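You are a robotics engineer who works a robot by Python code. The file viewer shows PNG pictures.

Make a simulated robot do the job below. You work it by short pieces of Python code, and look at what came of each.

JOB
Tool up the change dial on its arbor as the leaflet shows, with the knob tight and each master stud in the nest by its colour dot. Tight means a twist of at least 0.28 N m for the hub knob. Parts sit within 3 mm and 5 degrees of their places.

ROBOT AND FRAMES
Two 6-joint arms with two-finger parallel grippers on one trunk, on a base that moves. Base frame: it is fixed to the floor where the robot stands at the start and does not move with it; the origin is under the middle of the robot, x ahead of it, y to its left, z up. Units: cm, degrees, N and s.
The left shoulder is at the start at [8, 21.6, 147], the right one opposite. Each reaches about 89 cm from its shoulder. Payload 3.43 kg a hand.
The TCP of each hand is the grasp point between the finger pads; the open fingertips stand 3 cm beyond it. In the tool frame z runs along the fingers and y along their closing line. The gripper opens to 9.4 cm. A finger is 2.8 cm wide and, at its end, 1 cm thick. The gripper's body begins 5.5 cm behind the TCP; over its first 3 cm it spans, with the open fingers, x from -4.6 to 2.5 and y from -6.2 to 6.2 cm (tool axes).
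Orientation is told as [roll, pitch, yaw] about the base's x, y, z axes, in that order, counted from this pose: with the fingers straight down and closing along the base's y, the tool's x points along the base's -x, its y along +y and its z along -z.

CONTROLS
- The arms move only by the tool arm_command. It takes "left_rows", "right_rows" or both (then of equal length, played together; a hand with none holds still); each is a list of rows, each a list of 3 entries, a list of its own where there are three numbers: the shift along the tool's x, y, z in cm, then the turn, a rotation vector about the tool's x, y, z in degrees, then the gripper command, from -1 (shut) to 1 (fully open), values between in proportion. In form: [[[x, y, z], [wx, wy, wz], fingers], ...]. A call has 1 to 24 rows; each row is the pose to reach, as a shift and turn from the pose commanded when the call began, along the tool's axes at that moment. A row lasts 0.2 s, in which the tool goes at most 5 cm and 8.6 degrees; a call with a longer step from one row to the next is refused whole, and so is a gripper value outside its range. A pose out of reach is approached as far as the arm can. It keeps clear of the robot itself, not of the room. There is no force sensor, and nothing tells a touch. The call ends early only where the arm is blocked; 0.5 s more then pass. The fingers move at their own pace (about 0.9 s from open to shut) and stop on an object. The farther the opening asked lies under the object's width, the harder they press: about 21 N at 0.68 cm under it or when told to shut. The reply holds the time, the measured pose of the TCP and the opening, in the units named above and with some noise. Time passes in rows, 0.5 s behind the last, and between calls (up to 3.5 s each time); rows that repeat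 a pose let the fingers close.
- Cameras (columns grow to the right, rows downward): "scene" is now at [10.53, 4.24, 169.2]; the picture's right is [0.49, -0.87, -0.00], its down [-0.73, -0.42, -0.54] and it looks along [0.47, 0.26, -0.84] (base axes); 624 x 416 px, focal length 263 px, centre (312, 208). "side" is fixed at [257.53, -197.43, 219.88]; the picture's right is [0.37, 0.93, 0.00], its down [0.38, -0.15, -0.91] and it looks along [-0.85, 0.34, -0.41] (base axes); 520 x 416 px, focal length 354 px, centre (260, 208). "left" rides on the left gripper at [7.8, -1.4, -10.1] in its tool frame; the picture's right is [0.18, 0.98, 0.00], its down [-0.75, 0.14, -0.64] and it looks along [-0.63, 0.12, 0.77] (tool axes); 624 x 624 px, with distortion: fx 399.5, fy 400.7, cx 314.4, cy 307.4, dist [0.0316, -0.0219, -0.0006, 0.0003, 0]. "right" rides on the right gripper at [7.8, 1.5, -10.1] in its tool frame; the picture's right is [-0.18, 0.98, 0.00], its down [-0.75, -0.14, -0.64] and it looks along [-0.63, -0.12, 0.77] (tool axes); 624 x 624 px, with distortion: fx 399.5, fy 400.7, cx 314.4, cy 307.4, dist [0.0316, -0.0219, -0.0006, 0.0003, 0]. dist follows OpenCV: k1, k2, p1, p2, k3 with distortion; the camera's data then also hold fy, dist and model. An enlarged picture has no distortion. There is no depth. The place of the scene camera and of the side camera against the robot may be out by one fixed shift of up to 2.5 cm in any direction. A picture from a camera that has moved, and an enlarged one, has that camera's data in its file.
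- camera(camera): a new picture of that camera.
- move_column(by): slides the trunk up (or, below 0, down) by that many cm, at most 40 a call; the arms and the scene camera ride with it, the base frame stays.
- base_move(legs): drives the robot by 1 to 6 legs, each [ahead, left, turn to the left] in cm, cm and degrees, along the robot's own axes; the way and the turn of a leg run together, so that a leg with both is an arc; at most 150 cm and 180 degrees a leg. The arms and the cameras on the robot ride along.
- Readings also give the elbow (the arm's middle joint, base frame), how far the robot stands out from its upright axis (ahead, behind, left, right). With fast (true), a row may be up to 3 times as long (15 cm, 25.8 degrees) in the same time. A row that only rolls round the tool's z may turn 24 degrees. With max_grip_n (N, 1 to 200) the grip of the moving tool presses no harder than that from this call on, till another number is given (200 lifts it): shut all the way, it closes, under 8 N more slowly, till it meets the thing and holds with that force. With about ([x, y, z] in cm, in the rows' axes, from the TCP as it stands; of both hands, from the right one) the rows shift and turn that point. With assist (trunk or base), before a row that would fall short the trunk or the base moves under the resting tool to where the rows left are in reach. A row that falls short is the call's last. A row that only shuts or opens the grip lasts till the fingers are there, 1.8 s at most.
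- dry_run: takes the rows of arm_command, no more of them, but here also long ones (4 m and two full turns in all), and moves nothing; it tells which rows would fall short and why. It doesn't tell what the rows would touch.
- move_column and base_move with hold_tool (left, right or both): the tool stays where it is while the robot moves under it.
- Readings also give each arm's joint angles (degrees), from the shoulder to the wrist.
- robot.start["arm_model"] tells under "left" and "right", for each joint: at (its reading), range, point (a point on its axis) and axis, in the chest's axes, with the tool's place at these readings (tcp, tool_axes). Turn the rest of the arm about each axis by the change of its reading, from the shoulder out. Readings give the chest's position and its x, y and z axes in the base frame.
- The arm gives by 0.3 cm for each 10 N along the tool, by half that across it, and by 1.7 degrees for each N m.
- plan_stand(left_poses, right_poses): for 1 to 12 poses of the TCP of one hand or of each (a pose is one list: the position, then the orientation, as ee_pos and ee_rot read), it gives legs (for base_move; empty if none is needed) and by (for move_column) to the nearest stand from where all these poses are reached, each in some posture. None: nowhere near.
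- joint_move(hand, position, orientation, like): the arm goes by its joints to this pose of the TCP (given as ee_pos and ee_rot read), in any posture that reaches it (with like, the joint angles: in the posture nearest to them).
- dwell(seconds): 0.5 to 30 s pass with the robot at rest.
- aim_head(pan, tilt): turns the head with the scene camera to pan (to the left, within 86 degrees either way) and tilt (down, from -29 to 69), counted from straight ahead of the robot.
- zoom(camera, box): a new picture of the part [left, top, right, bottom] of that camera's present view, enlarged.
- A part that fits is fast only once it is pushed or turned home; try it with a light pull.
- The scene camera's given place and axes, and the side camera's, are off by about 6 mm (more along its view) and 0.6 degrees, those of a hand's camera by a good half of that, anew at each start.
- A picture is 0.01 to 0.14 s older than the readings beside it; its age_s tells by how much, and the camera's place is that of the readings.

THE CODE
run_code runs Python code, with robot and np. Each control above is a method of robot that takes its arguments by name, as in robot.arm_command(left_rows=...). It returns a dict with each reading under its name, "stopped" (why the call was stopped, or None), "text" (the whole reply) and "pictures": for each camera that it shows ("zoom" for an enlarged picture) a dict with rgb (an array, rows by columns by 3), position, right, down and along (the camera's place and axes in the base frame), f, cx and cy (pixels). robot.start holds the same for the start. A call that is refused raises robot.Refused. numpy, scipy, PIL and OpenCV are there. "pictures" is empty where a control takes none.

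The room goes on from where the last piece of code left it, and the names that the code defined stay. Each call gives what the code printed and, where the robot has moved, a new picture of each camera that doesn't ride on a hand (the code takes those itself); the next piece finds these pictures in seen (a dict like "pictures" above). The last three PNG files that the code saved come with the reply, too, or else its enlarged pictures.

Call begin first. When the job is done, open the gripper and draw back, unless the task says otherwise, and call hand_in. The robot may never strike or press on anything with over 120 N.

Request:
begin()

```text
The code runs in /workdir/runs/start0.
time: 0.0
left_ee_pos: [37.56, 44.09, 99.99]
left_ee_rot: [-0.1, 0.1, 0.0]
left_opening: 9.4
left_joint angles: [37.1, 4.5, 0.0, 109.2, 0.0, -113.7, -37.1]
left_elbow: [13.19, 25.6, 111.28]
right_ee_pos: [68.0, -36.96, 107.7]
right_ee_rot: [0.0, 0.0, -0.1]
right_opening: 9.41
right_joint angles: [14.3, 49.9, 0.0, 50.0, 0.0, -99.8, -14.3]
right_elbow: [37.36, -28.97, 126.24]
trunk travel left (down, up): [-80.1, 3.9]
robot x, y, heading: [0.03, -0.17, 0.2]
stands out: [72.8, 33.2, 50.2, 43.1]
chest position: [-0.0, -0.04, 146.91]
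chest axes: [[1.0, 0.0, -0.0003], [0.0, 1.0, 0.0], [0.0003, 0.0, 1.0]]
head pan, tilt: [29.5, 57.5]
at 0 s; pictures: scene, side
```

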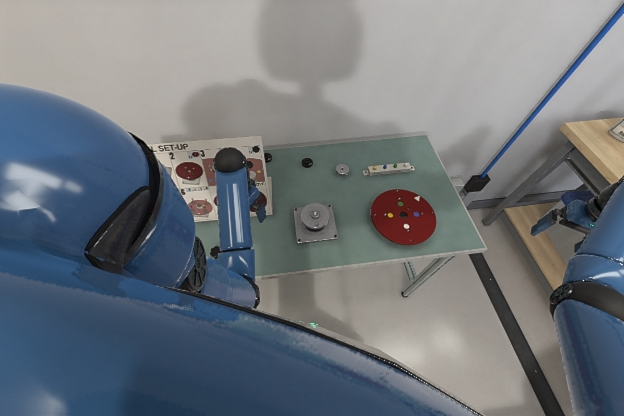

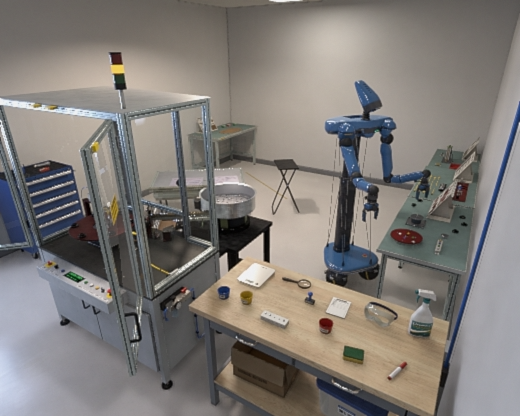

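```python
from PIL import Image
import cv2, os
print(robot.start.keys())
print(robot.start['arm_model'])
def save(p,name):
    Image.fromarray(p['rgb']).save(name)
r=robot.zoom(camera='scene',box=[280,140,450,260]); save(r['pictures']['zoom'],'a.png')
print({k:v for k,v in r['pictures']['zoom'].items() if k!='rgb'}, r['pictures']['zoom']['rgb'].shape)
r=robot.zoom(camera='scene',box=[140,125,290,230]); save(r['pictures']['zoom'],'b.png')
r=robot.camera(camera='left'); save(r['pictures']['left'],'c.png')
print({k:v for k,v in r['pictures']['left'].items() if k!='rgb'})
```

```text
dict_keys(['stopped', 'text', 'time', 'left_ee_pos', 'left_ee_rot', 'left_opening', 'left_joint angles', 'left_elbow', 'right_ee_pos', 'right_ee_rot', 'right_opening', 'right_joint angles', 'right_elbow', 'trunk travel left (down, up)', 'robot x, y, heading', 'stands out', 'chest position', 'chest axes', 'head pan, tilt', 'pictures', 'arm_model'])
{'left': {'at': [37.09, 4.52, 0.0, 109.2, -0.02, -113.7, -37.12], 'range': [[-107.0, 107.0], [-66.0, 124.0], [0.0, 0.0], [2.0, 147.0], [-164.0, 164.0], [-115.0, 115.0], [-172.0, 172.0]], 'point': [[7.96, 21.56, 10.21], [7.96, 21.56, 0.02], [8.65, 22.08, -10.82], [13.19, 25.51, -35.82], [21.8, 32.02, -35.11], [37.57, 43.94, -26.42], [37.57, 43.94, -33.42]], 'axis': [[-0.0003, 0.0, 1.0], [0.603, -0.7977, 0.0002], [0.0, 0.0, 0.0], [0.603, -0.7977, 0.0002], [-0.7302, -0.5521, -0.4024], [0.6031, -0.7976, -0.0002], [-0.0004, -0.0005, 1.0]], 'slides': [False, False, False, False, False, False, False], 'tcp': [37.58, 43.95, -46.92], 'tool_axes': [[-1.0, 0.0004, -0.0004], [0.0004, 1.0, 0.0005], [0.0004, 0.0005, -1.0]]}, 'right': {'at': [14.32, 49.87, 0.0, 49.98, 0.0, -99.84, -14.32], 'range': [[-107.0, 107.0], [-66.0, 124.0], [0.0, 0.0], [2.0, 147.0], [-164.0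, 164.0], [-115.0, 115.0], [-172.0, 172.0]], 'point': [[7.96, -21.56, 10.21], [7.96, -21.56, 0.02], [16.02, -23.62, -6.98], [37.13, -29.01, -20.5], [47.44, -31.64, -22.41], [68.06, -36.91, -18.71], [68.06, -36.91, -25.71]], 'axis': [[0.0003, 0.0, -1.0], [-0.2474, -0.9689, -0.0001], [0.0, 0.0, 0.0], [-0.2474, -0.9689, -0.0001], [0.9546, -0.2438, 0.1713], [-0.2474, -0.9689, 0.0], [0.0003, -0.0001, -1.0]], 'slides': [False, False, False, False, False, False, False], 'tcp': [68.06, -36.91, -39.21], 'tool_axes': [[-1.0, 0.0, -0.0003], [0.0, 1.0, -0.0001], [0.0003, -0.0001, -1.0]]}}
{'position': array([ 10.53,   4.24, 169.2 ]), 'right': array([ 4.927e-01, -8.702e-01, -1.000e-04]), 'down': array([-0.7342, -0.4156, -0.537 ]), 'along': array([ 0.4672,  0.2646, -0.8436]), 'f': 911.8, 'cx': 128.3, 'cy': 235.7, 'age_s': 0.027} (416, 624, 3)
{'position': array([ 29.95,  42.46, 110.11]), 'right': array([-1.825e-01,  9.832e-01,  2.000e-04]), 'down': array([0.755 , 0.1401, 0.6405]), 'along': array([ 0.6297,  0.117 , -0.7679]), 'f': 399.5, 'cx': 314.4, 'cy': 307.4, 'fy': 400.7, 'dist': array([ 0.0316, -0.0219, -0.0006,  0.0003,  0.    ]), 'model': 'radial', 'age_s': 0.045}
at 0 s; pictures: a.png, b.png, c.png
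```

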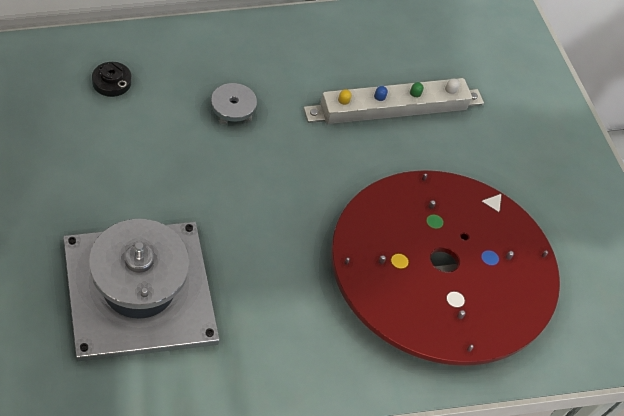

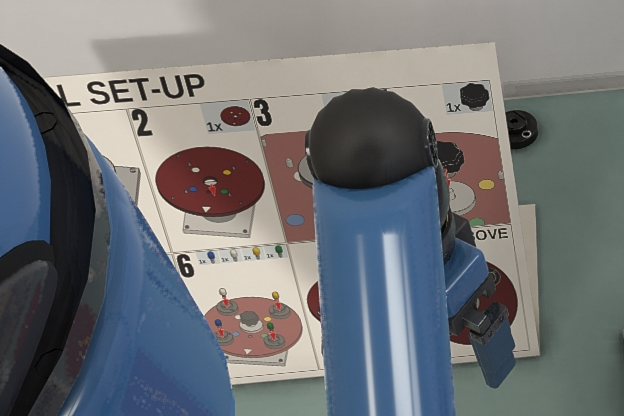

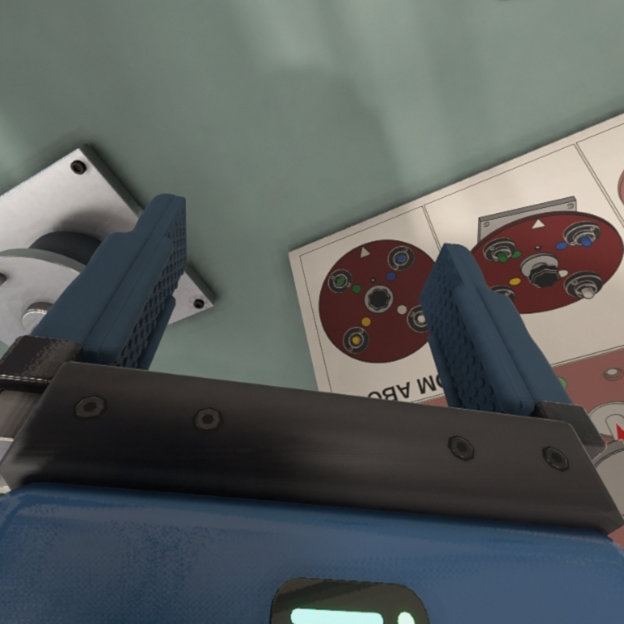

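```python
from scipy.spatial.transform import Rotation as Rot
R0=np.array([[-1,0,0],[0,1,0],[0,0,-1.]])
def rpy2R(rpy): return Rot.from_euler('xyz',rpy,degrees=True).as_matrix()@R0
def R2rpy(R): return Rot.from_matrix(R@R0.T).as_euler('xyz',degrees=True)
def ray(p,u,v):
    if p.get('dist') is not None and 'dist' in p:
        K=np.array([[p['f'],0,p['cx']],[0,p.get('fy',p['f']),p['cy']],[0,0,1.]])
        x,y=cv2.undistortPoints(np.array([[[u,v]]],float),K,np.array(p['dist'],float))[0,0]
    else:
        x=(u-p['cx'])/p['f']; y=(v-p['cy'])/p.get('fy',p['f'])
    d=np.array(p['right'])*x+np.array(p['down'])*y+np.array(p['along'])
    return np.array(p['position'],float), d/np.linalg.norm(d)
def onz(p,u,v,z):
    o,d=ray(p,u,v); return o+d*(z-o[2])/d[2]
def proj(p,X):
    X=np.atleast_2d(np.array(X,float))-np.array(p['position'])
    c=np.stack([X@np.array(p['right']),X@np.array(p['down']),X@np.array(p['along'])],1)
    K=np.array([[p['f'],0,p['cx']],[0,p.get('fy',p['f']),p['cy']],[0,0,1.]])
    dist=np.array(p['dist'],float) if p.get('dist') is not None else np.zeros(5)
    uv,_=cv2.projectPoints(c,np.zeros(3),np.zeros(3),K,dist)
    return uv[:,0,:]
def tri(obs):
    A=np.zeros((3,3));b=np.zeros(3)
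    rs=[ray(*o) for o in obs]
    for o,d in rs:
        M=np.eye(3)-np.outer(d,d);A+=M;b+=M@o
    X=np.linalg.solve(A,b)
    return X,[round(float(np.linalg.norm(np.cross(X-o,d))),2) for o,d in rs]
np.set_printoptions(precision=2,suppress=True,linewidth=160)
pL0=r['pictures']['left']
r=robot.zoom(camera='side',box=[370,135,500,285]); ps=r['pictures']['zoom']; save(ps,'a.png')
r=robot.zoom(camera='scene',box=[280,140,450,260]); pz=r['pictures']['zoom']
print(tri([(pz,72,240),(pL0,198,303)]), tri([(pz,84,347),(pL0,78,167)]))
for uv in [(255,276),(486,249),(427,132),(265,146)]:
    print(onz(robot.start['pictures']['scene'],*uv,85))
```

```text
(array([54.63, 36.48, 82.3 ]), [0.4, 0.4]) (array([43.57, 28.45, 82.89]), [0.5, 0.5])
[25.15 33.87 85.  ]
[ 72.15 -29.89  85.  ]
[119.97   4.75  85.  ]
[75.38 65.08 85.  ]
at 0 s; pictures: a.png
```

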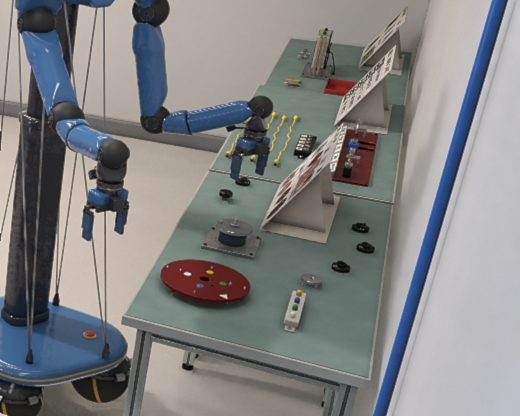

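```python
r=robot.aim_head(pan=60,tilt=45); print(r['text'])
r=robot.camera(camera='scene'); save(r['pictures']['scene'],'a.png')
r=robot.aim_head(pan=-30,tilt=50)
r=robot.camera(camera='scene'); save(r['pictures']['scene'],'b.png')
r=robot.camera(camera='right'); save(r['pictures']['right'],'c.png')
r=robot.aim_head(pan=36,tilt=55)
```

```text
time: 1.4
left_ee_pos: [37.56, 44.1, 99.99]
left_ee_rot: [-0.1, 0.1, 0.0]
left_opening: 9.4
left_joint angles: [37.1, 4.5, 0.0, 109.2, 0.0, -113.7, -37.1]
left_elbow: [13.19, 25.6, 111.28]
right_ee_pos: [68.0, -36.95, 107.7]
right_ee_rot: [0.0, 0.0, -0.1]
right_opening: 9.41
right_joint angles: [14.3, 49.9, 0.0, 50.0, 0.0, -99.8, -14.3]
right_elbow: [37.36, -28.97, 126.24]
trunk travel left (down, up): [-80.1, 3.9]
robot x, y, heading: [0.03, -0.17, 0.2]
stands out: [72.7, 33.2, 50.2, 43.1]
chest position: [-0.0, -0.03, 146.91]
chest axes: [[1.0, 0.0, -0.0003], [0.0, 1.0, -0.0001], [0.0003, 0.0001, 1.0]]
head pan, tilt: [60.1, 45.0]
at 5 s; pictures: scene, side, a.png, b.png, c.png
```

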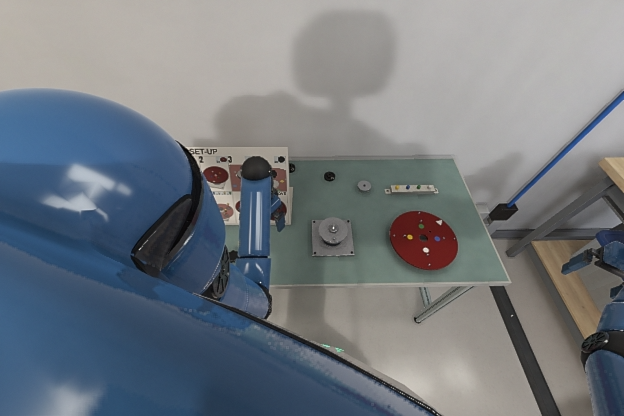

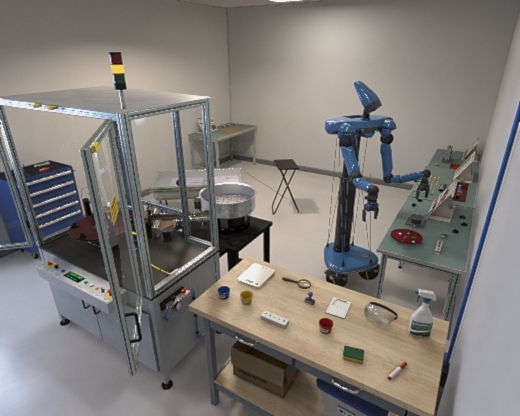

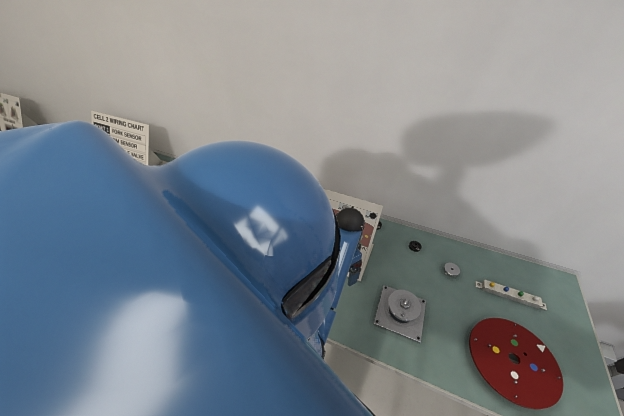

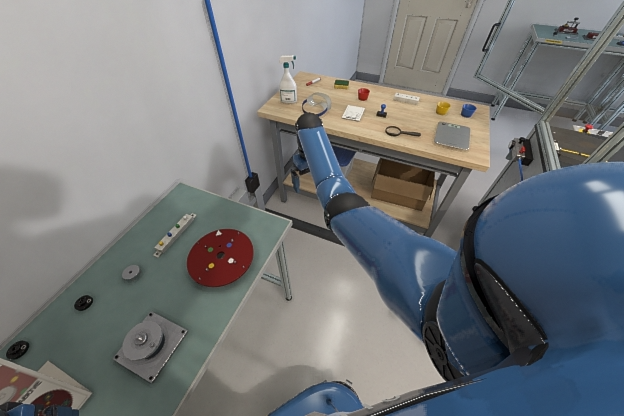

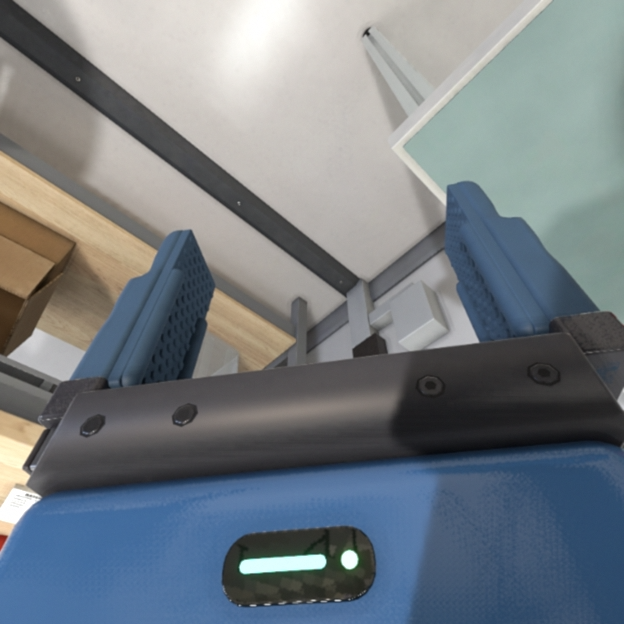

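```python
S={}
def upd(r):
    for k,v in r.items():
        if k not in('pictures','text'): S[k]=v
    if r.get('stopped'): print('STOPPED:',r['stopped'])
    return r
upd(r)
def pose(h): return np.array(S[h+'_ee_pos'],float), rpy2R(S[h+'_ee_rot'])
AM=robot.start['arm_model']
def fk(h,q):
    m=AM[h]; R=np.eye(3); t=np.zeros(3); pts=[]
    for i in range(7):
        a=np.array(m['axis'][i],float); p=np.array(m['point'][i],float)
        pts.append(R@p+t)
        if np.linalg.norm(a)<.5: continue
        Ri=Rot.from_rotvec(a/np.linalg.norm(a)*np.radians(q[i]-m['at'][i])).as_matrix()
        t=t+R@(p-Ri@p); R=R@Ri
    return R@np.array(m['tcp'])+t, R@np.array(m['tool_axes']).T, pts
from scipy.optimize import least_squares
def ik(h,p,R,q0=None,chest=None):
    if chest is None: chest=(np.array(S['chest position']),np.array(S['chest axes']).T)
    pc=chest[1].T@(np.array(p)-chest[0]); Rc=chest[1].T@R
    q0=np.array(S[h+'_joint angles'] if q0 is None else q0,float)
    idx=[0,1,3,4,5,6]
    def f(x):
        q=q0.copy(); q[idx]=x
        a,B,_=fk(h,q)
        return np.r_[a-pc,20*Rot.from_matrix(B@Rc.T).as_rotvec()]
    s=least_squares(f,q0[idx]); q=q0.copy(); q[idx]=s.x
    rg=np.array(AM[h]['range'])
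    ok=bool(np.all(q[idx]>=rg[idx,0]) and np.all(q[idx]<=rg[idx,1]) and np.linalg.norm(s.fun)<.1)
    return q,ok
G={'left':1.0,'right':1.0}
def mkrows(h,p1,R1,g=None,step=3.5,astep=7.0,hold=0,base=None):
    p0,Rr=pose(h) if base is None else base
    d=Rr.T@(np.array(p1,float)-p0); w=Rot.from_matrix(Rr.T@R1).as_rotvec(degrees=True)
    n=int(max(1,np.ceil(np.linalg.norm(d)/step),np.ceil(np.linalg.norm(w)/astep)))
    g=G[h] if g is None else g
    return [[(d*(i+1)/n).tolist(),(w*(i+1)/n).tolist(),g] for i in range(n)]+[[d.tolist(),w.tolist(),g]]*hold
def st(h):
    print(h,'pos',S[h+'_ee_pos'],'rot',S[h+'_ee_rot'],'open',S[h+'_opening'],'q',S[h+'_joint angles'],'t',S['time'])
def shot(c,name=None):
    p=upd(robot.camera(camera=c))['pictures'][c]
    if name: save(p,name)
    return p
def zoom(c,box,name=None):
    p=upd(robot.zoom(camera=c,box=[float(b) for b in box]))['pictures']['zoom']
    if name: save(p,name)
    return p
print(robot.camera(camera='left').keys())
r=upd(robot.base_move(legs=[[0,0,36]],hold_tool='left')); print(r['text'])
r=upd(robot.aim_head(pan=15,tilt=55))
```

```text
dict_keys(['stopped', 'text', 'taken', 'pictures'])
time: 10.7
left_ee_pos: [37.06, 44.4, 99.87]
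left_ee_rot: [-0.1, 0.1, 0.8]
left_opening: 9.4
left_joint angles: [-9.5, 22.8, 0.0, 83.8, 0.0, -106.7, -26.2]
left_elbow: [8.88, 30.01, 114.99]
right_ee_pos: [76.6, 11.08, 107.59]
right_ee_rot: [-0.1, 0.0, 36.6]
right_opening: 9.41
right_joint angles: [14.3, 49.9, 0.0, 49.8, 0.0, -99.7, -14.3]
right_elbow: [46.97, -0.9, 126.25]
trunk travel left (down, up): [-80.1, 3.9]
robot x, y, heading: [0.32, 0.05, 36.7]
stands out: [72.8, 40.0, 36.2, 43.1]
chest position: [-0.0, -0.01, 146.91]
chest axes: [[0.8023, 0.5969, -0.0003], [-0.5969, 0.8023, 0.0], [0.0003, 0.0002, 1.0]]
head pan, tilt: [36.0, 55.0]
at 12 s; pictures: scene, side
```

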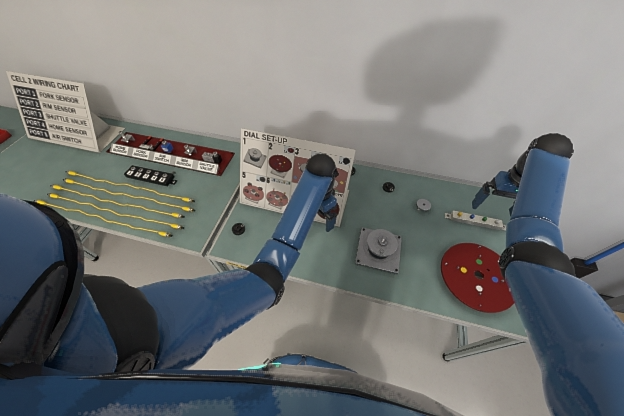

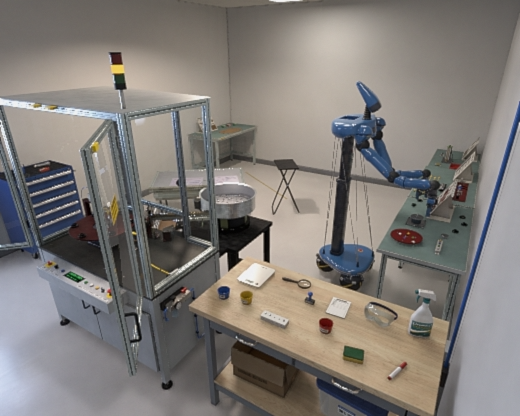

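```python
HD=36.4
Rb=Rot.from_euler('z',HD,degrees=True).as_matrix()
def W(u,v,z): return Rb@np.array([u,v,z],float)
def B(p): return Rb.T@np.array(p,float)
def Rdown(yaw,pitch=0,roll=0): # yaw relative to bench
    return rpy2R([roll,pitch,yaw+HD])
def upd(r):
    for k,v in r.items():
        if k not in('pictures','text','taken'): S[k]=v
    if r.get('stopped'): print('STOPPED:',r['stopped'])
    return r
def go(h,p1,R1=None,g=None,step=3.5,astep=7.0,hold=0,**kw):
    if R1 is None: R1=pose(h)[1]
    if g is not None: G[h]=g
    while True:
        rows=mkrows(h,p1,R1,None,step,astep,hold)
        r=upd(robot.arm_command(**{h+'_rows':rows[:24]},**kw))
        if len(rows)<=24 or r.get('stopped'): break
    p,R=pose(h)
    e=np.linalg.norm(p-p1); ea=np.degrees(Rot.from_matrix(R.T@R1).magnitude())
    if e>0.4 or ea>1.5: print('  miss',h,round(e,2),round(ea,2)); print(r['text'][-400:])
    return r
print(B(pose('left')[0]), ik('left',W(50,-8,101),Rdown(-36)))
go('left',W(50,-8,101),Rdown(-36)); st('left')
upd(robot.aim_head(pan=22,tilt=50))
ps=shot('scene','a.png')
```

```text
[56.18 13.75 99.88] (array([ -35.3 ,   27.31,    0.  ,   78.48,    0.01, -105.78,   -0.93]), True)
  miss left 0.48 0.3
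0, 49.8, 0.0, -99.7, -14.3]
right_elbow: [46.97, -0.9, 126.25]
left joints allow a turn about the tool's z of: [170.0, -170.0]
trunk travel left (down, up): [-80.1, 3.9]
robot x, y, heading: [0.32, 0.04, 36.6]
stands out: [72.8, 40.0, 36.2, 43.1]
chest position: [-0.0, -0.01, 146.91]
chest axes: [[0.8025, 0.5967, -0.0003], [-0.5967, 0.8025, 0.0], [0.0003, 0.0002, 1.0]]
head pan, tilt: [15.0, 55.0]
left pos [45.03, 23.54, 100.64] rot [0.2, 0.2, 0.5] open 9.4 q [-35.2, 27.4, 0.0, 77.8, -0.2, -105.3, -1.0] t 13.9
at 15 s; pictures: scene, side, a.png
```

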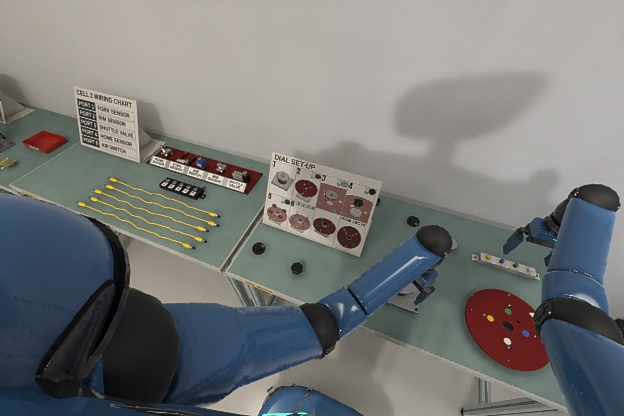

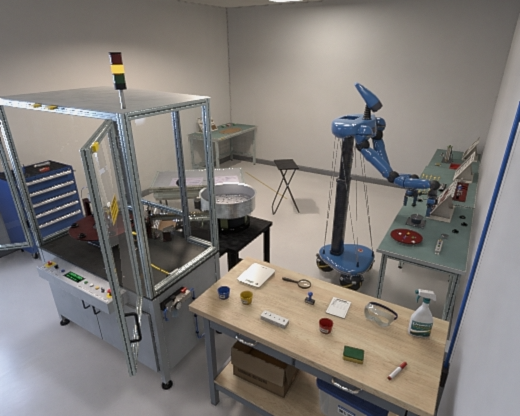

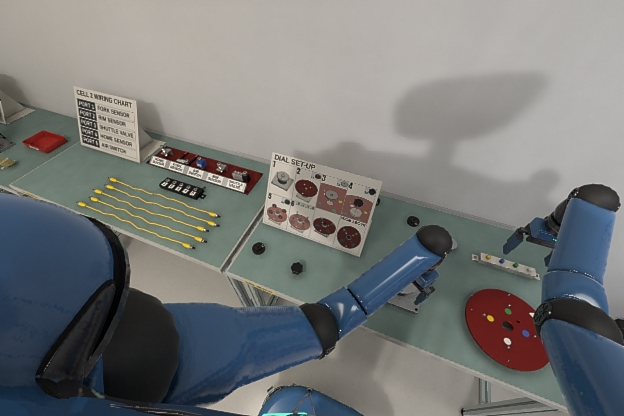

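```python
def big(p,name,s=2,rot=False):
    im=Image.fromarray(p['rgb']); im=im.resize((int(im.width*s),int(im.height*s)),Image.LANCZOS)
    if rot: im=im.rotate(180)
    im.save(name)
big(zoom('scene',[258,150,342,206]),'a.png')
big(zoom('scene',[305,165,389,221]),'b.png')
big(zoom('scene',[258,192,372,262]),'c.png')
```

```text
at 15 s; pictures: a.png, b.png, c.png
```

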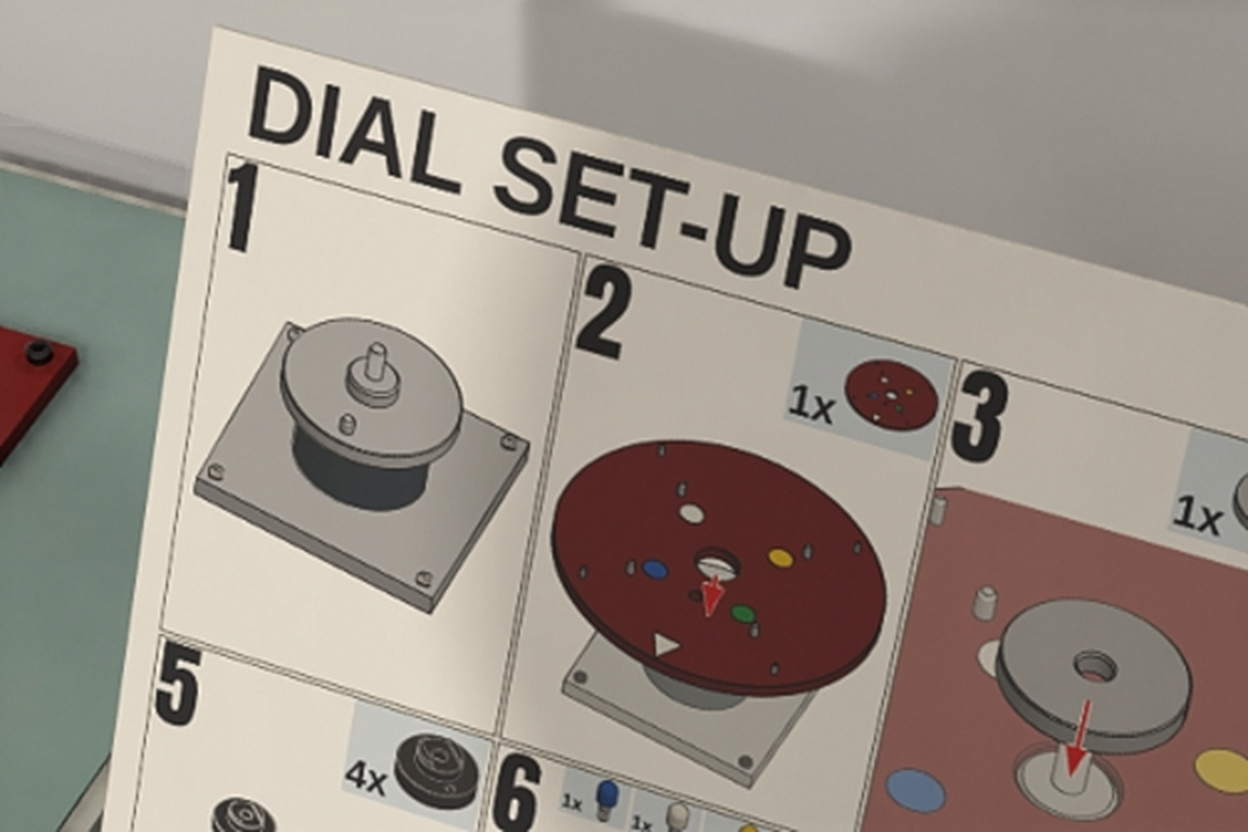

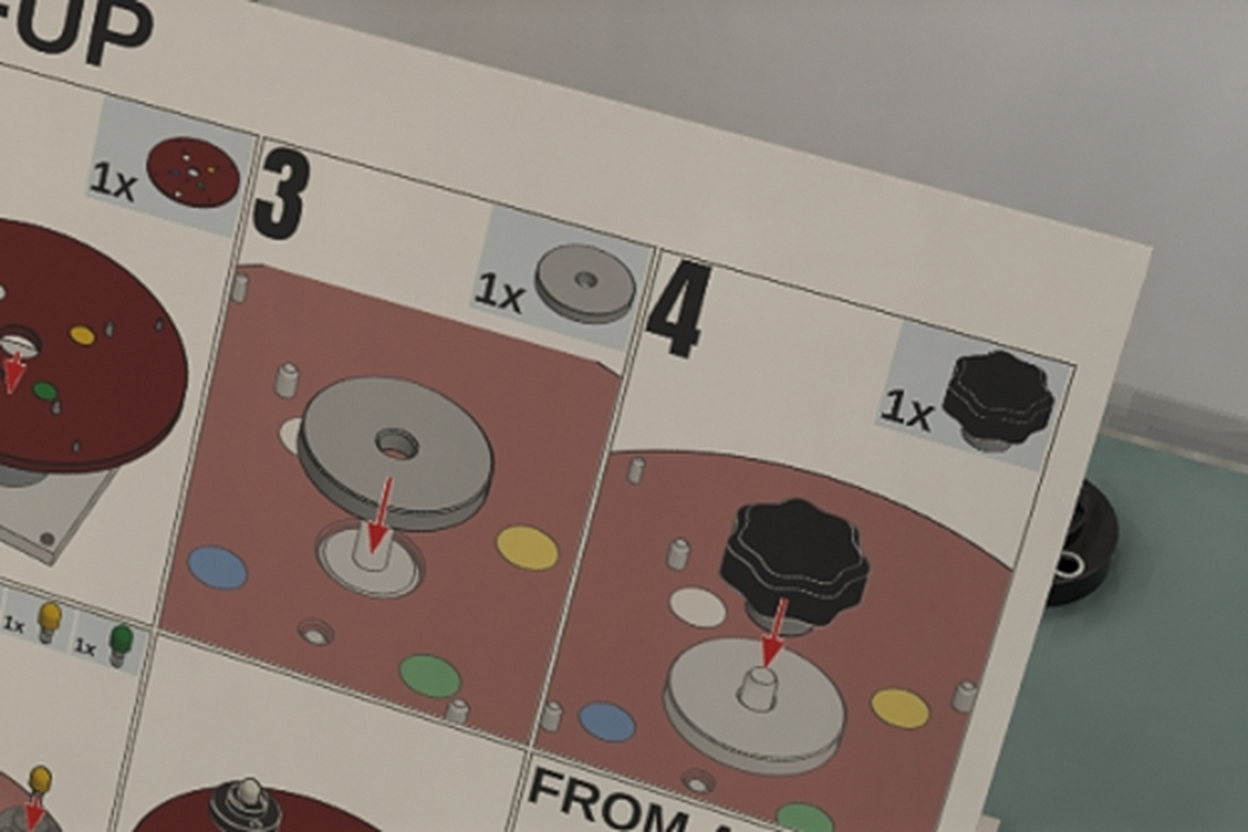

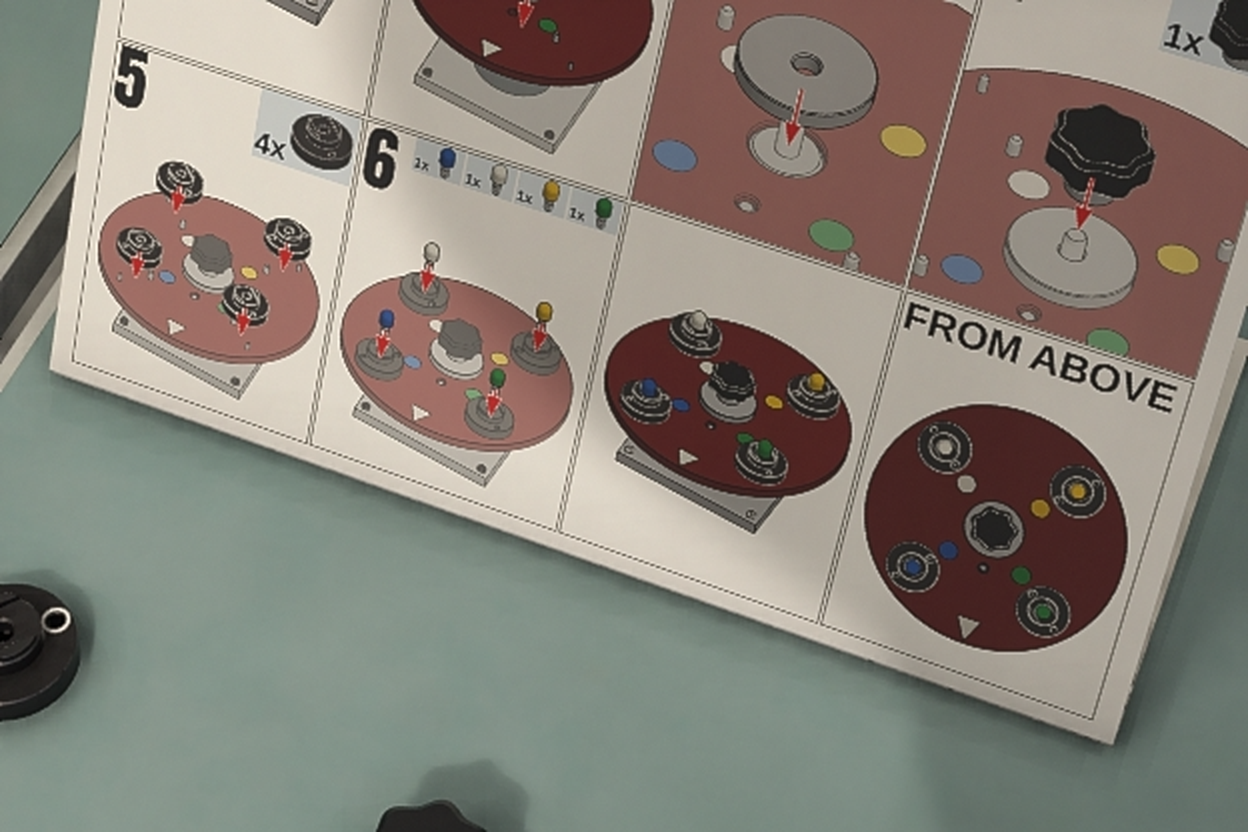

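```python
big(zoom('scene',[262,196,316,232]),'a.png')
big(zoom('scene',[310,214,366,252]),'b.png')
big(zoom('scene',[245,236,311,280]),'c.png')
```

```text
at 15 s; pictures: a.png, b.png, c.png
```

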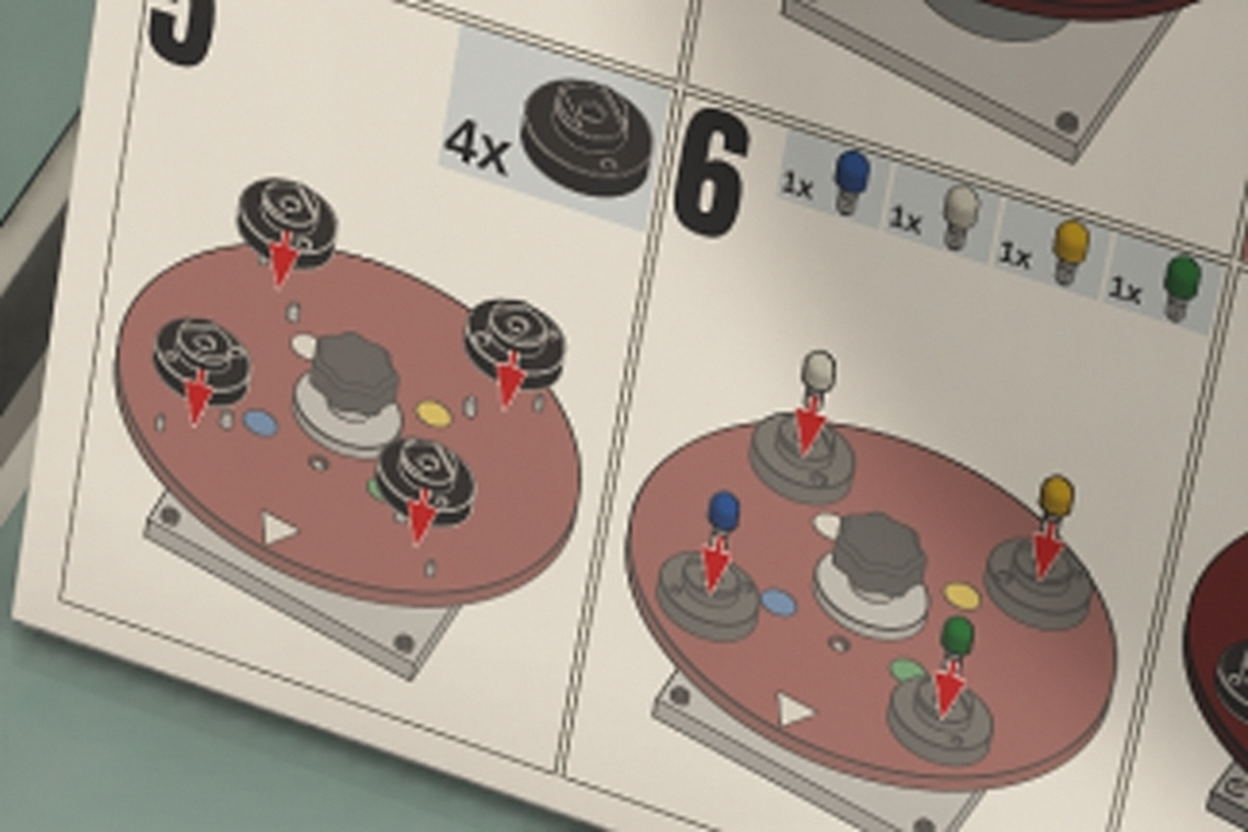

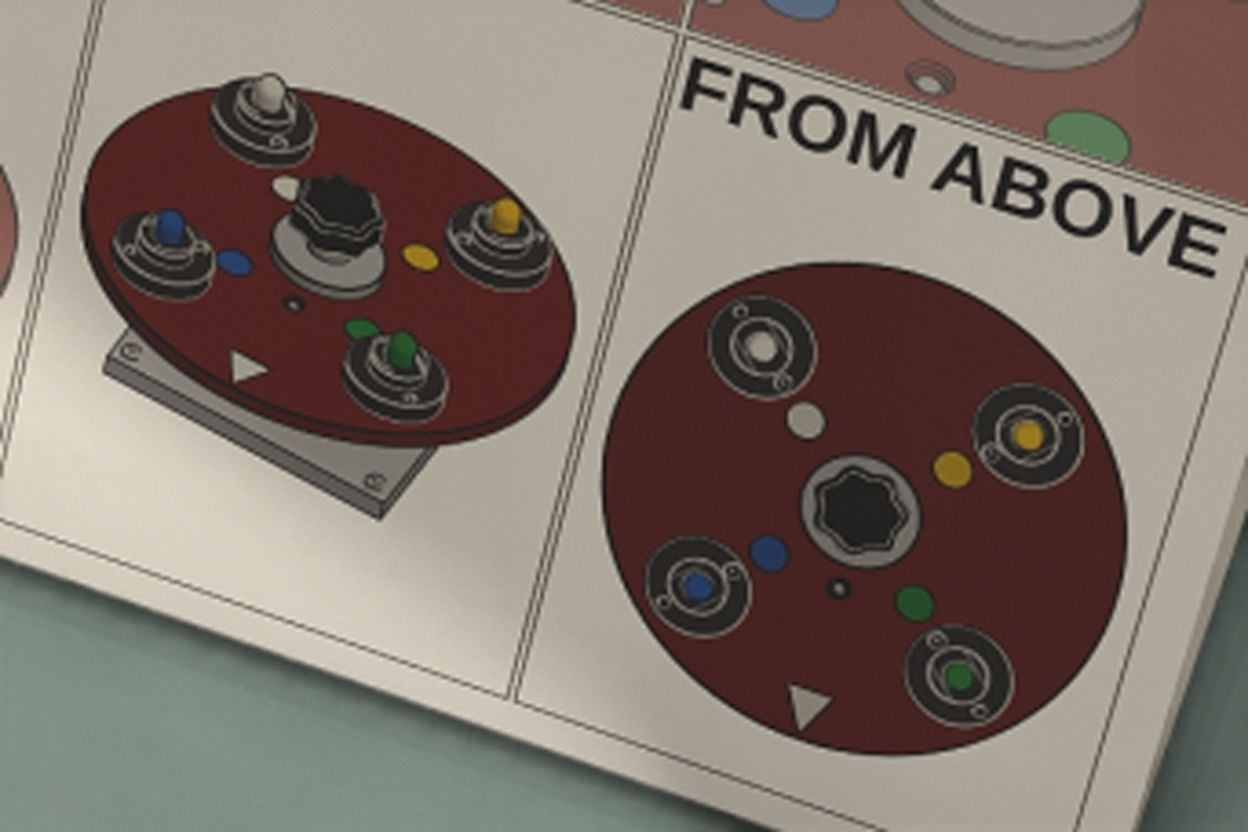

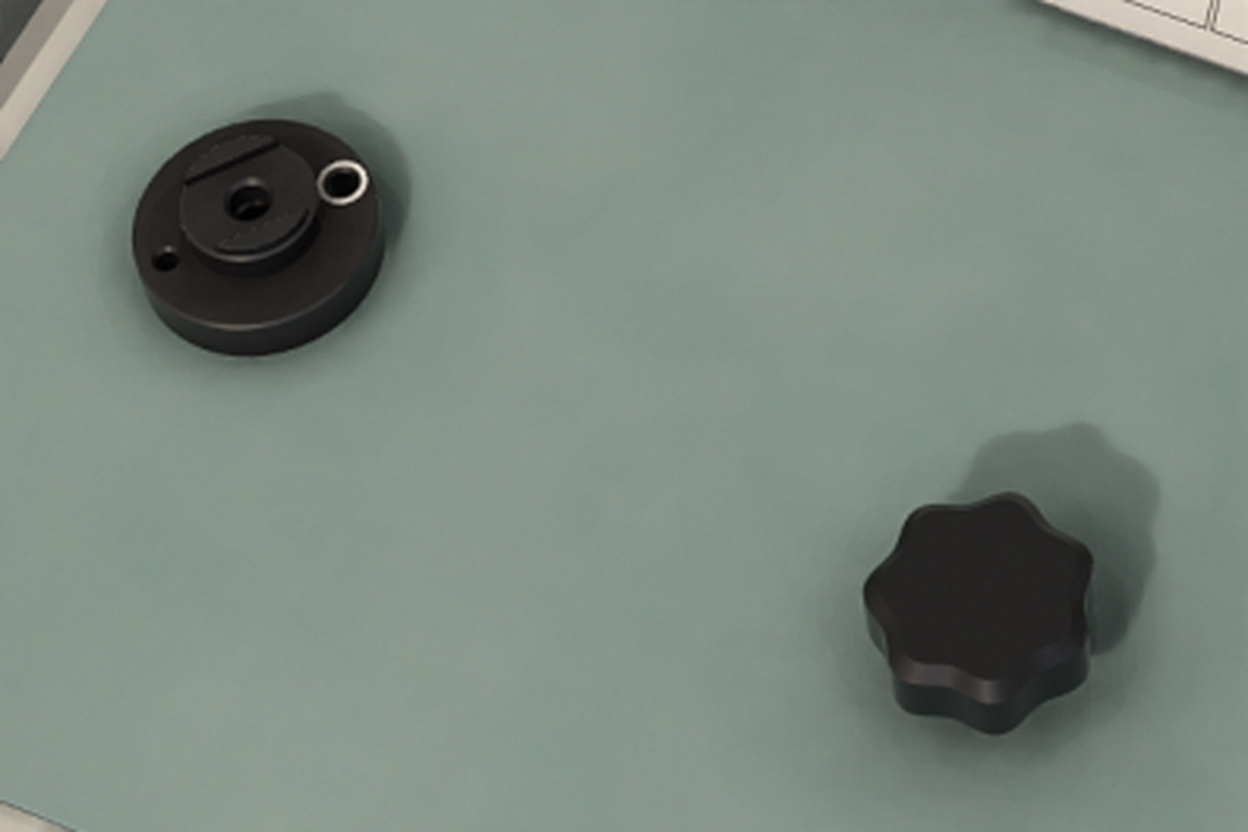

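```python
big(zoom('side',[400,215,460,263]),'a.png')
big(zoom('side',[415,195,475,243]),'b.png')
upd(robot.aim_head(pan=-20,tilt=55))
ps=shot('scene','c.png')
```

```text
at 16 s; pictures: scene, side, a.png, b.png, c.png
```

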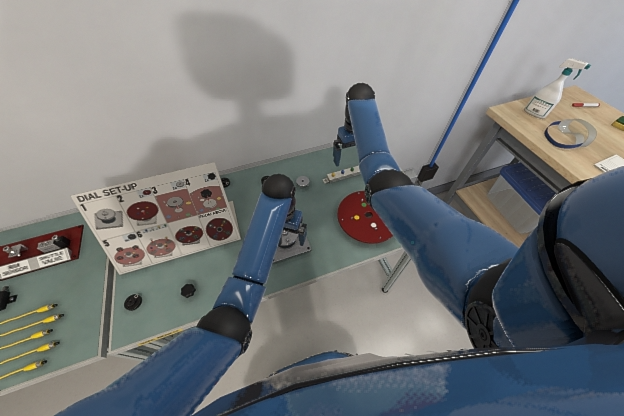

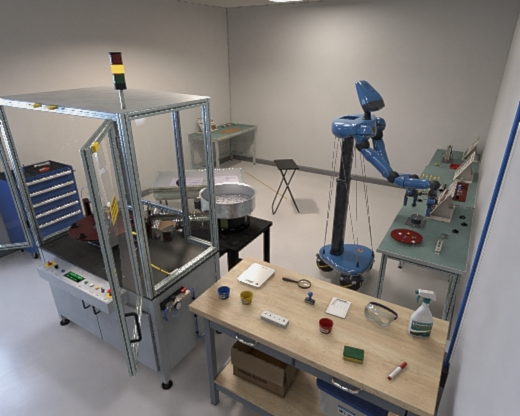

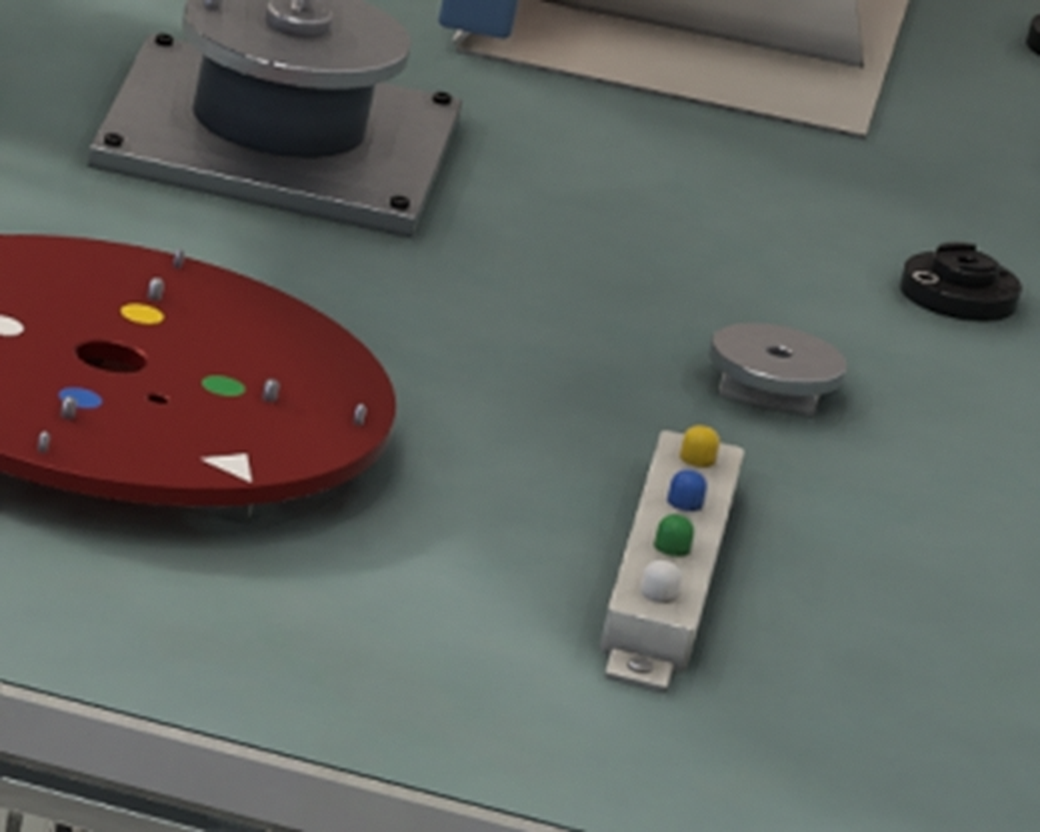

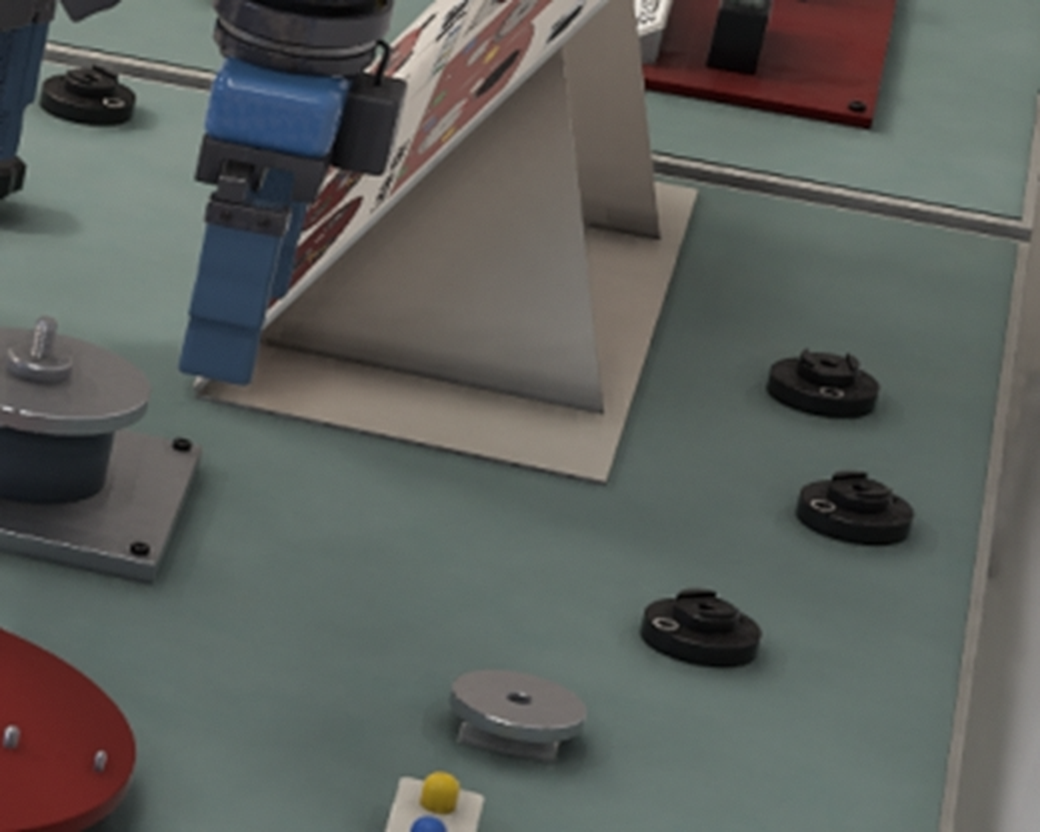

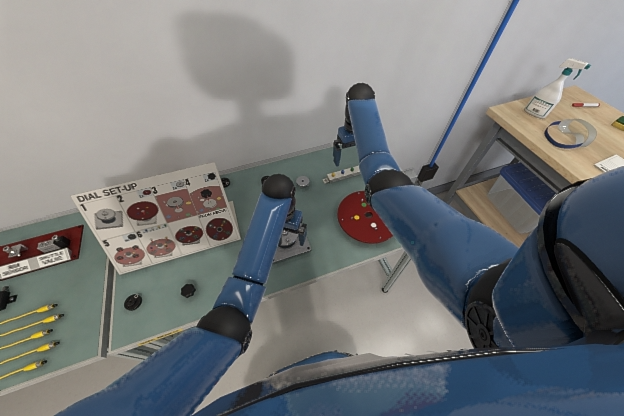

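```python
print(ik('right',W(52,-44,102),Rdown(0)))
go('right',W(52,-44,102),Rdown(0),hold=2); st('right')
p1=shot('right'); big(p1,'a.png',1.5)
print({k:v for k,v in p1.items() if k!='rgb'})
p2=shot('left'); big(p2,'b.png',1.5)
```

```text
(array([  27.28,   24.14,    0.  ,   85.41,    0.  , -109.54,  -27.04]), True)
right pos [68.16, -4.51, 102.09] rot [-0.1, 0.0, 36.6] open 9.41 q [27.4, 24.5, 0.0, 85.0, 0.0, -109.5, -27.4] t 18.4
{'position': array([ 61.17,  -7.96, 112.21]), 'right': array([-0.44,  0.9 , -0.  ]), 'down': array([0.69, 0.34, 0.64]), 'along': array([ 0.58,  0.28, -0.77]), 'f': 399.5, 'cx': 314.4, 'cy': 307.4, 'fy': 400.7, 'dist': array([ 0.03, -0.02, -0.  ,  0.  ,  0.  ]), 'model': 'radial', 'age_s': 0.022}
at 18 s; pictures: scene, side, a.png, b.png
```

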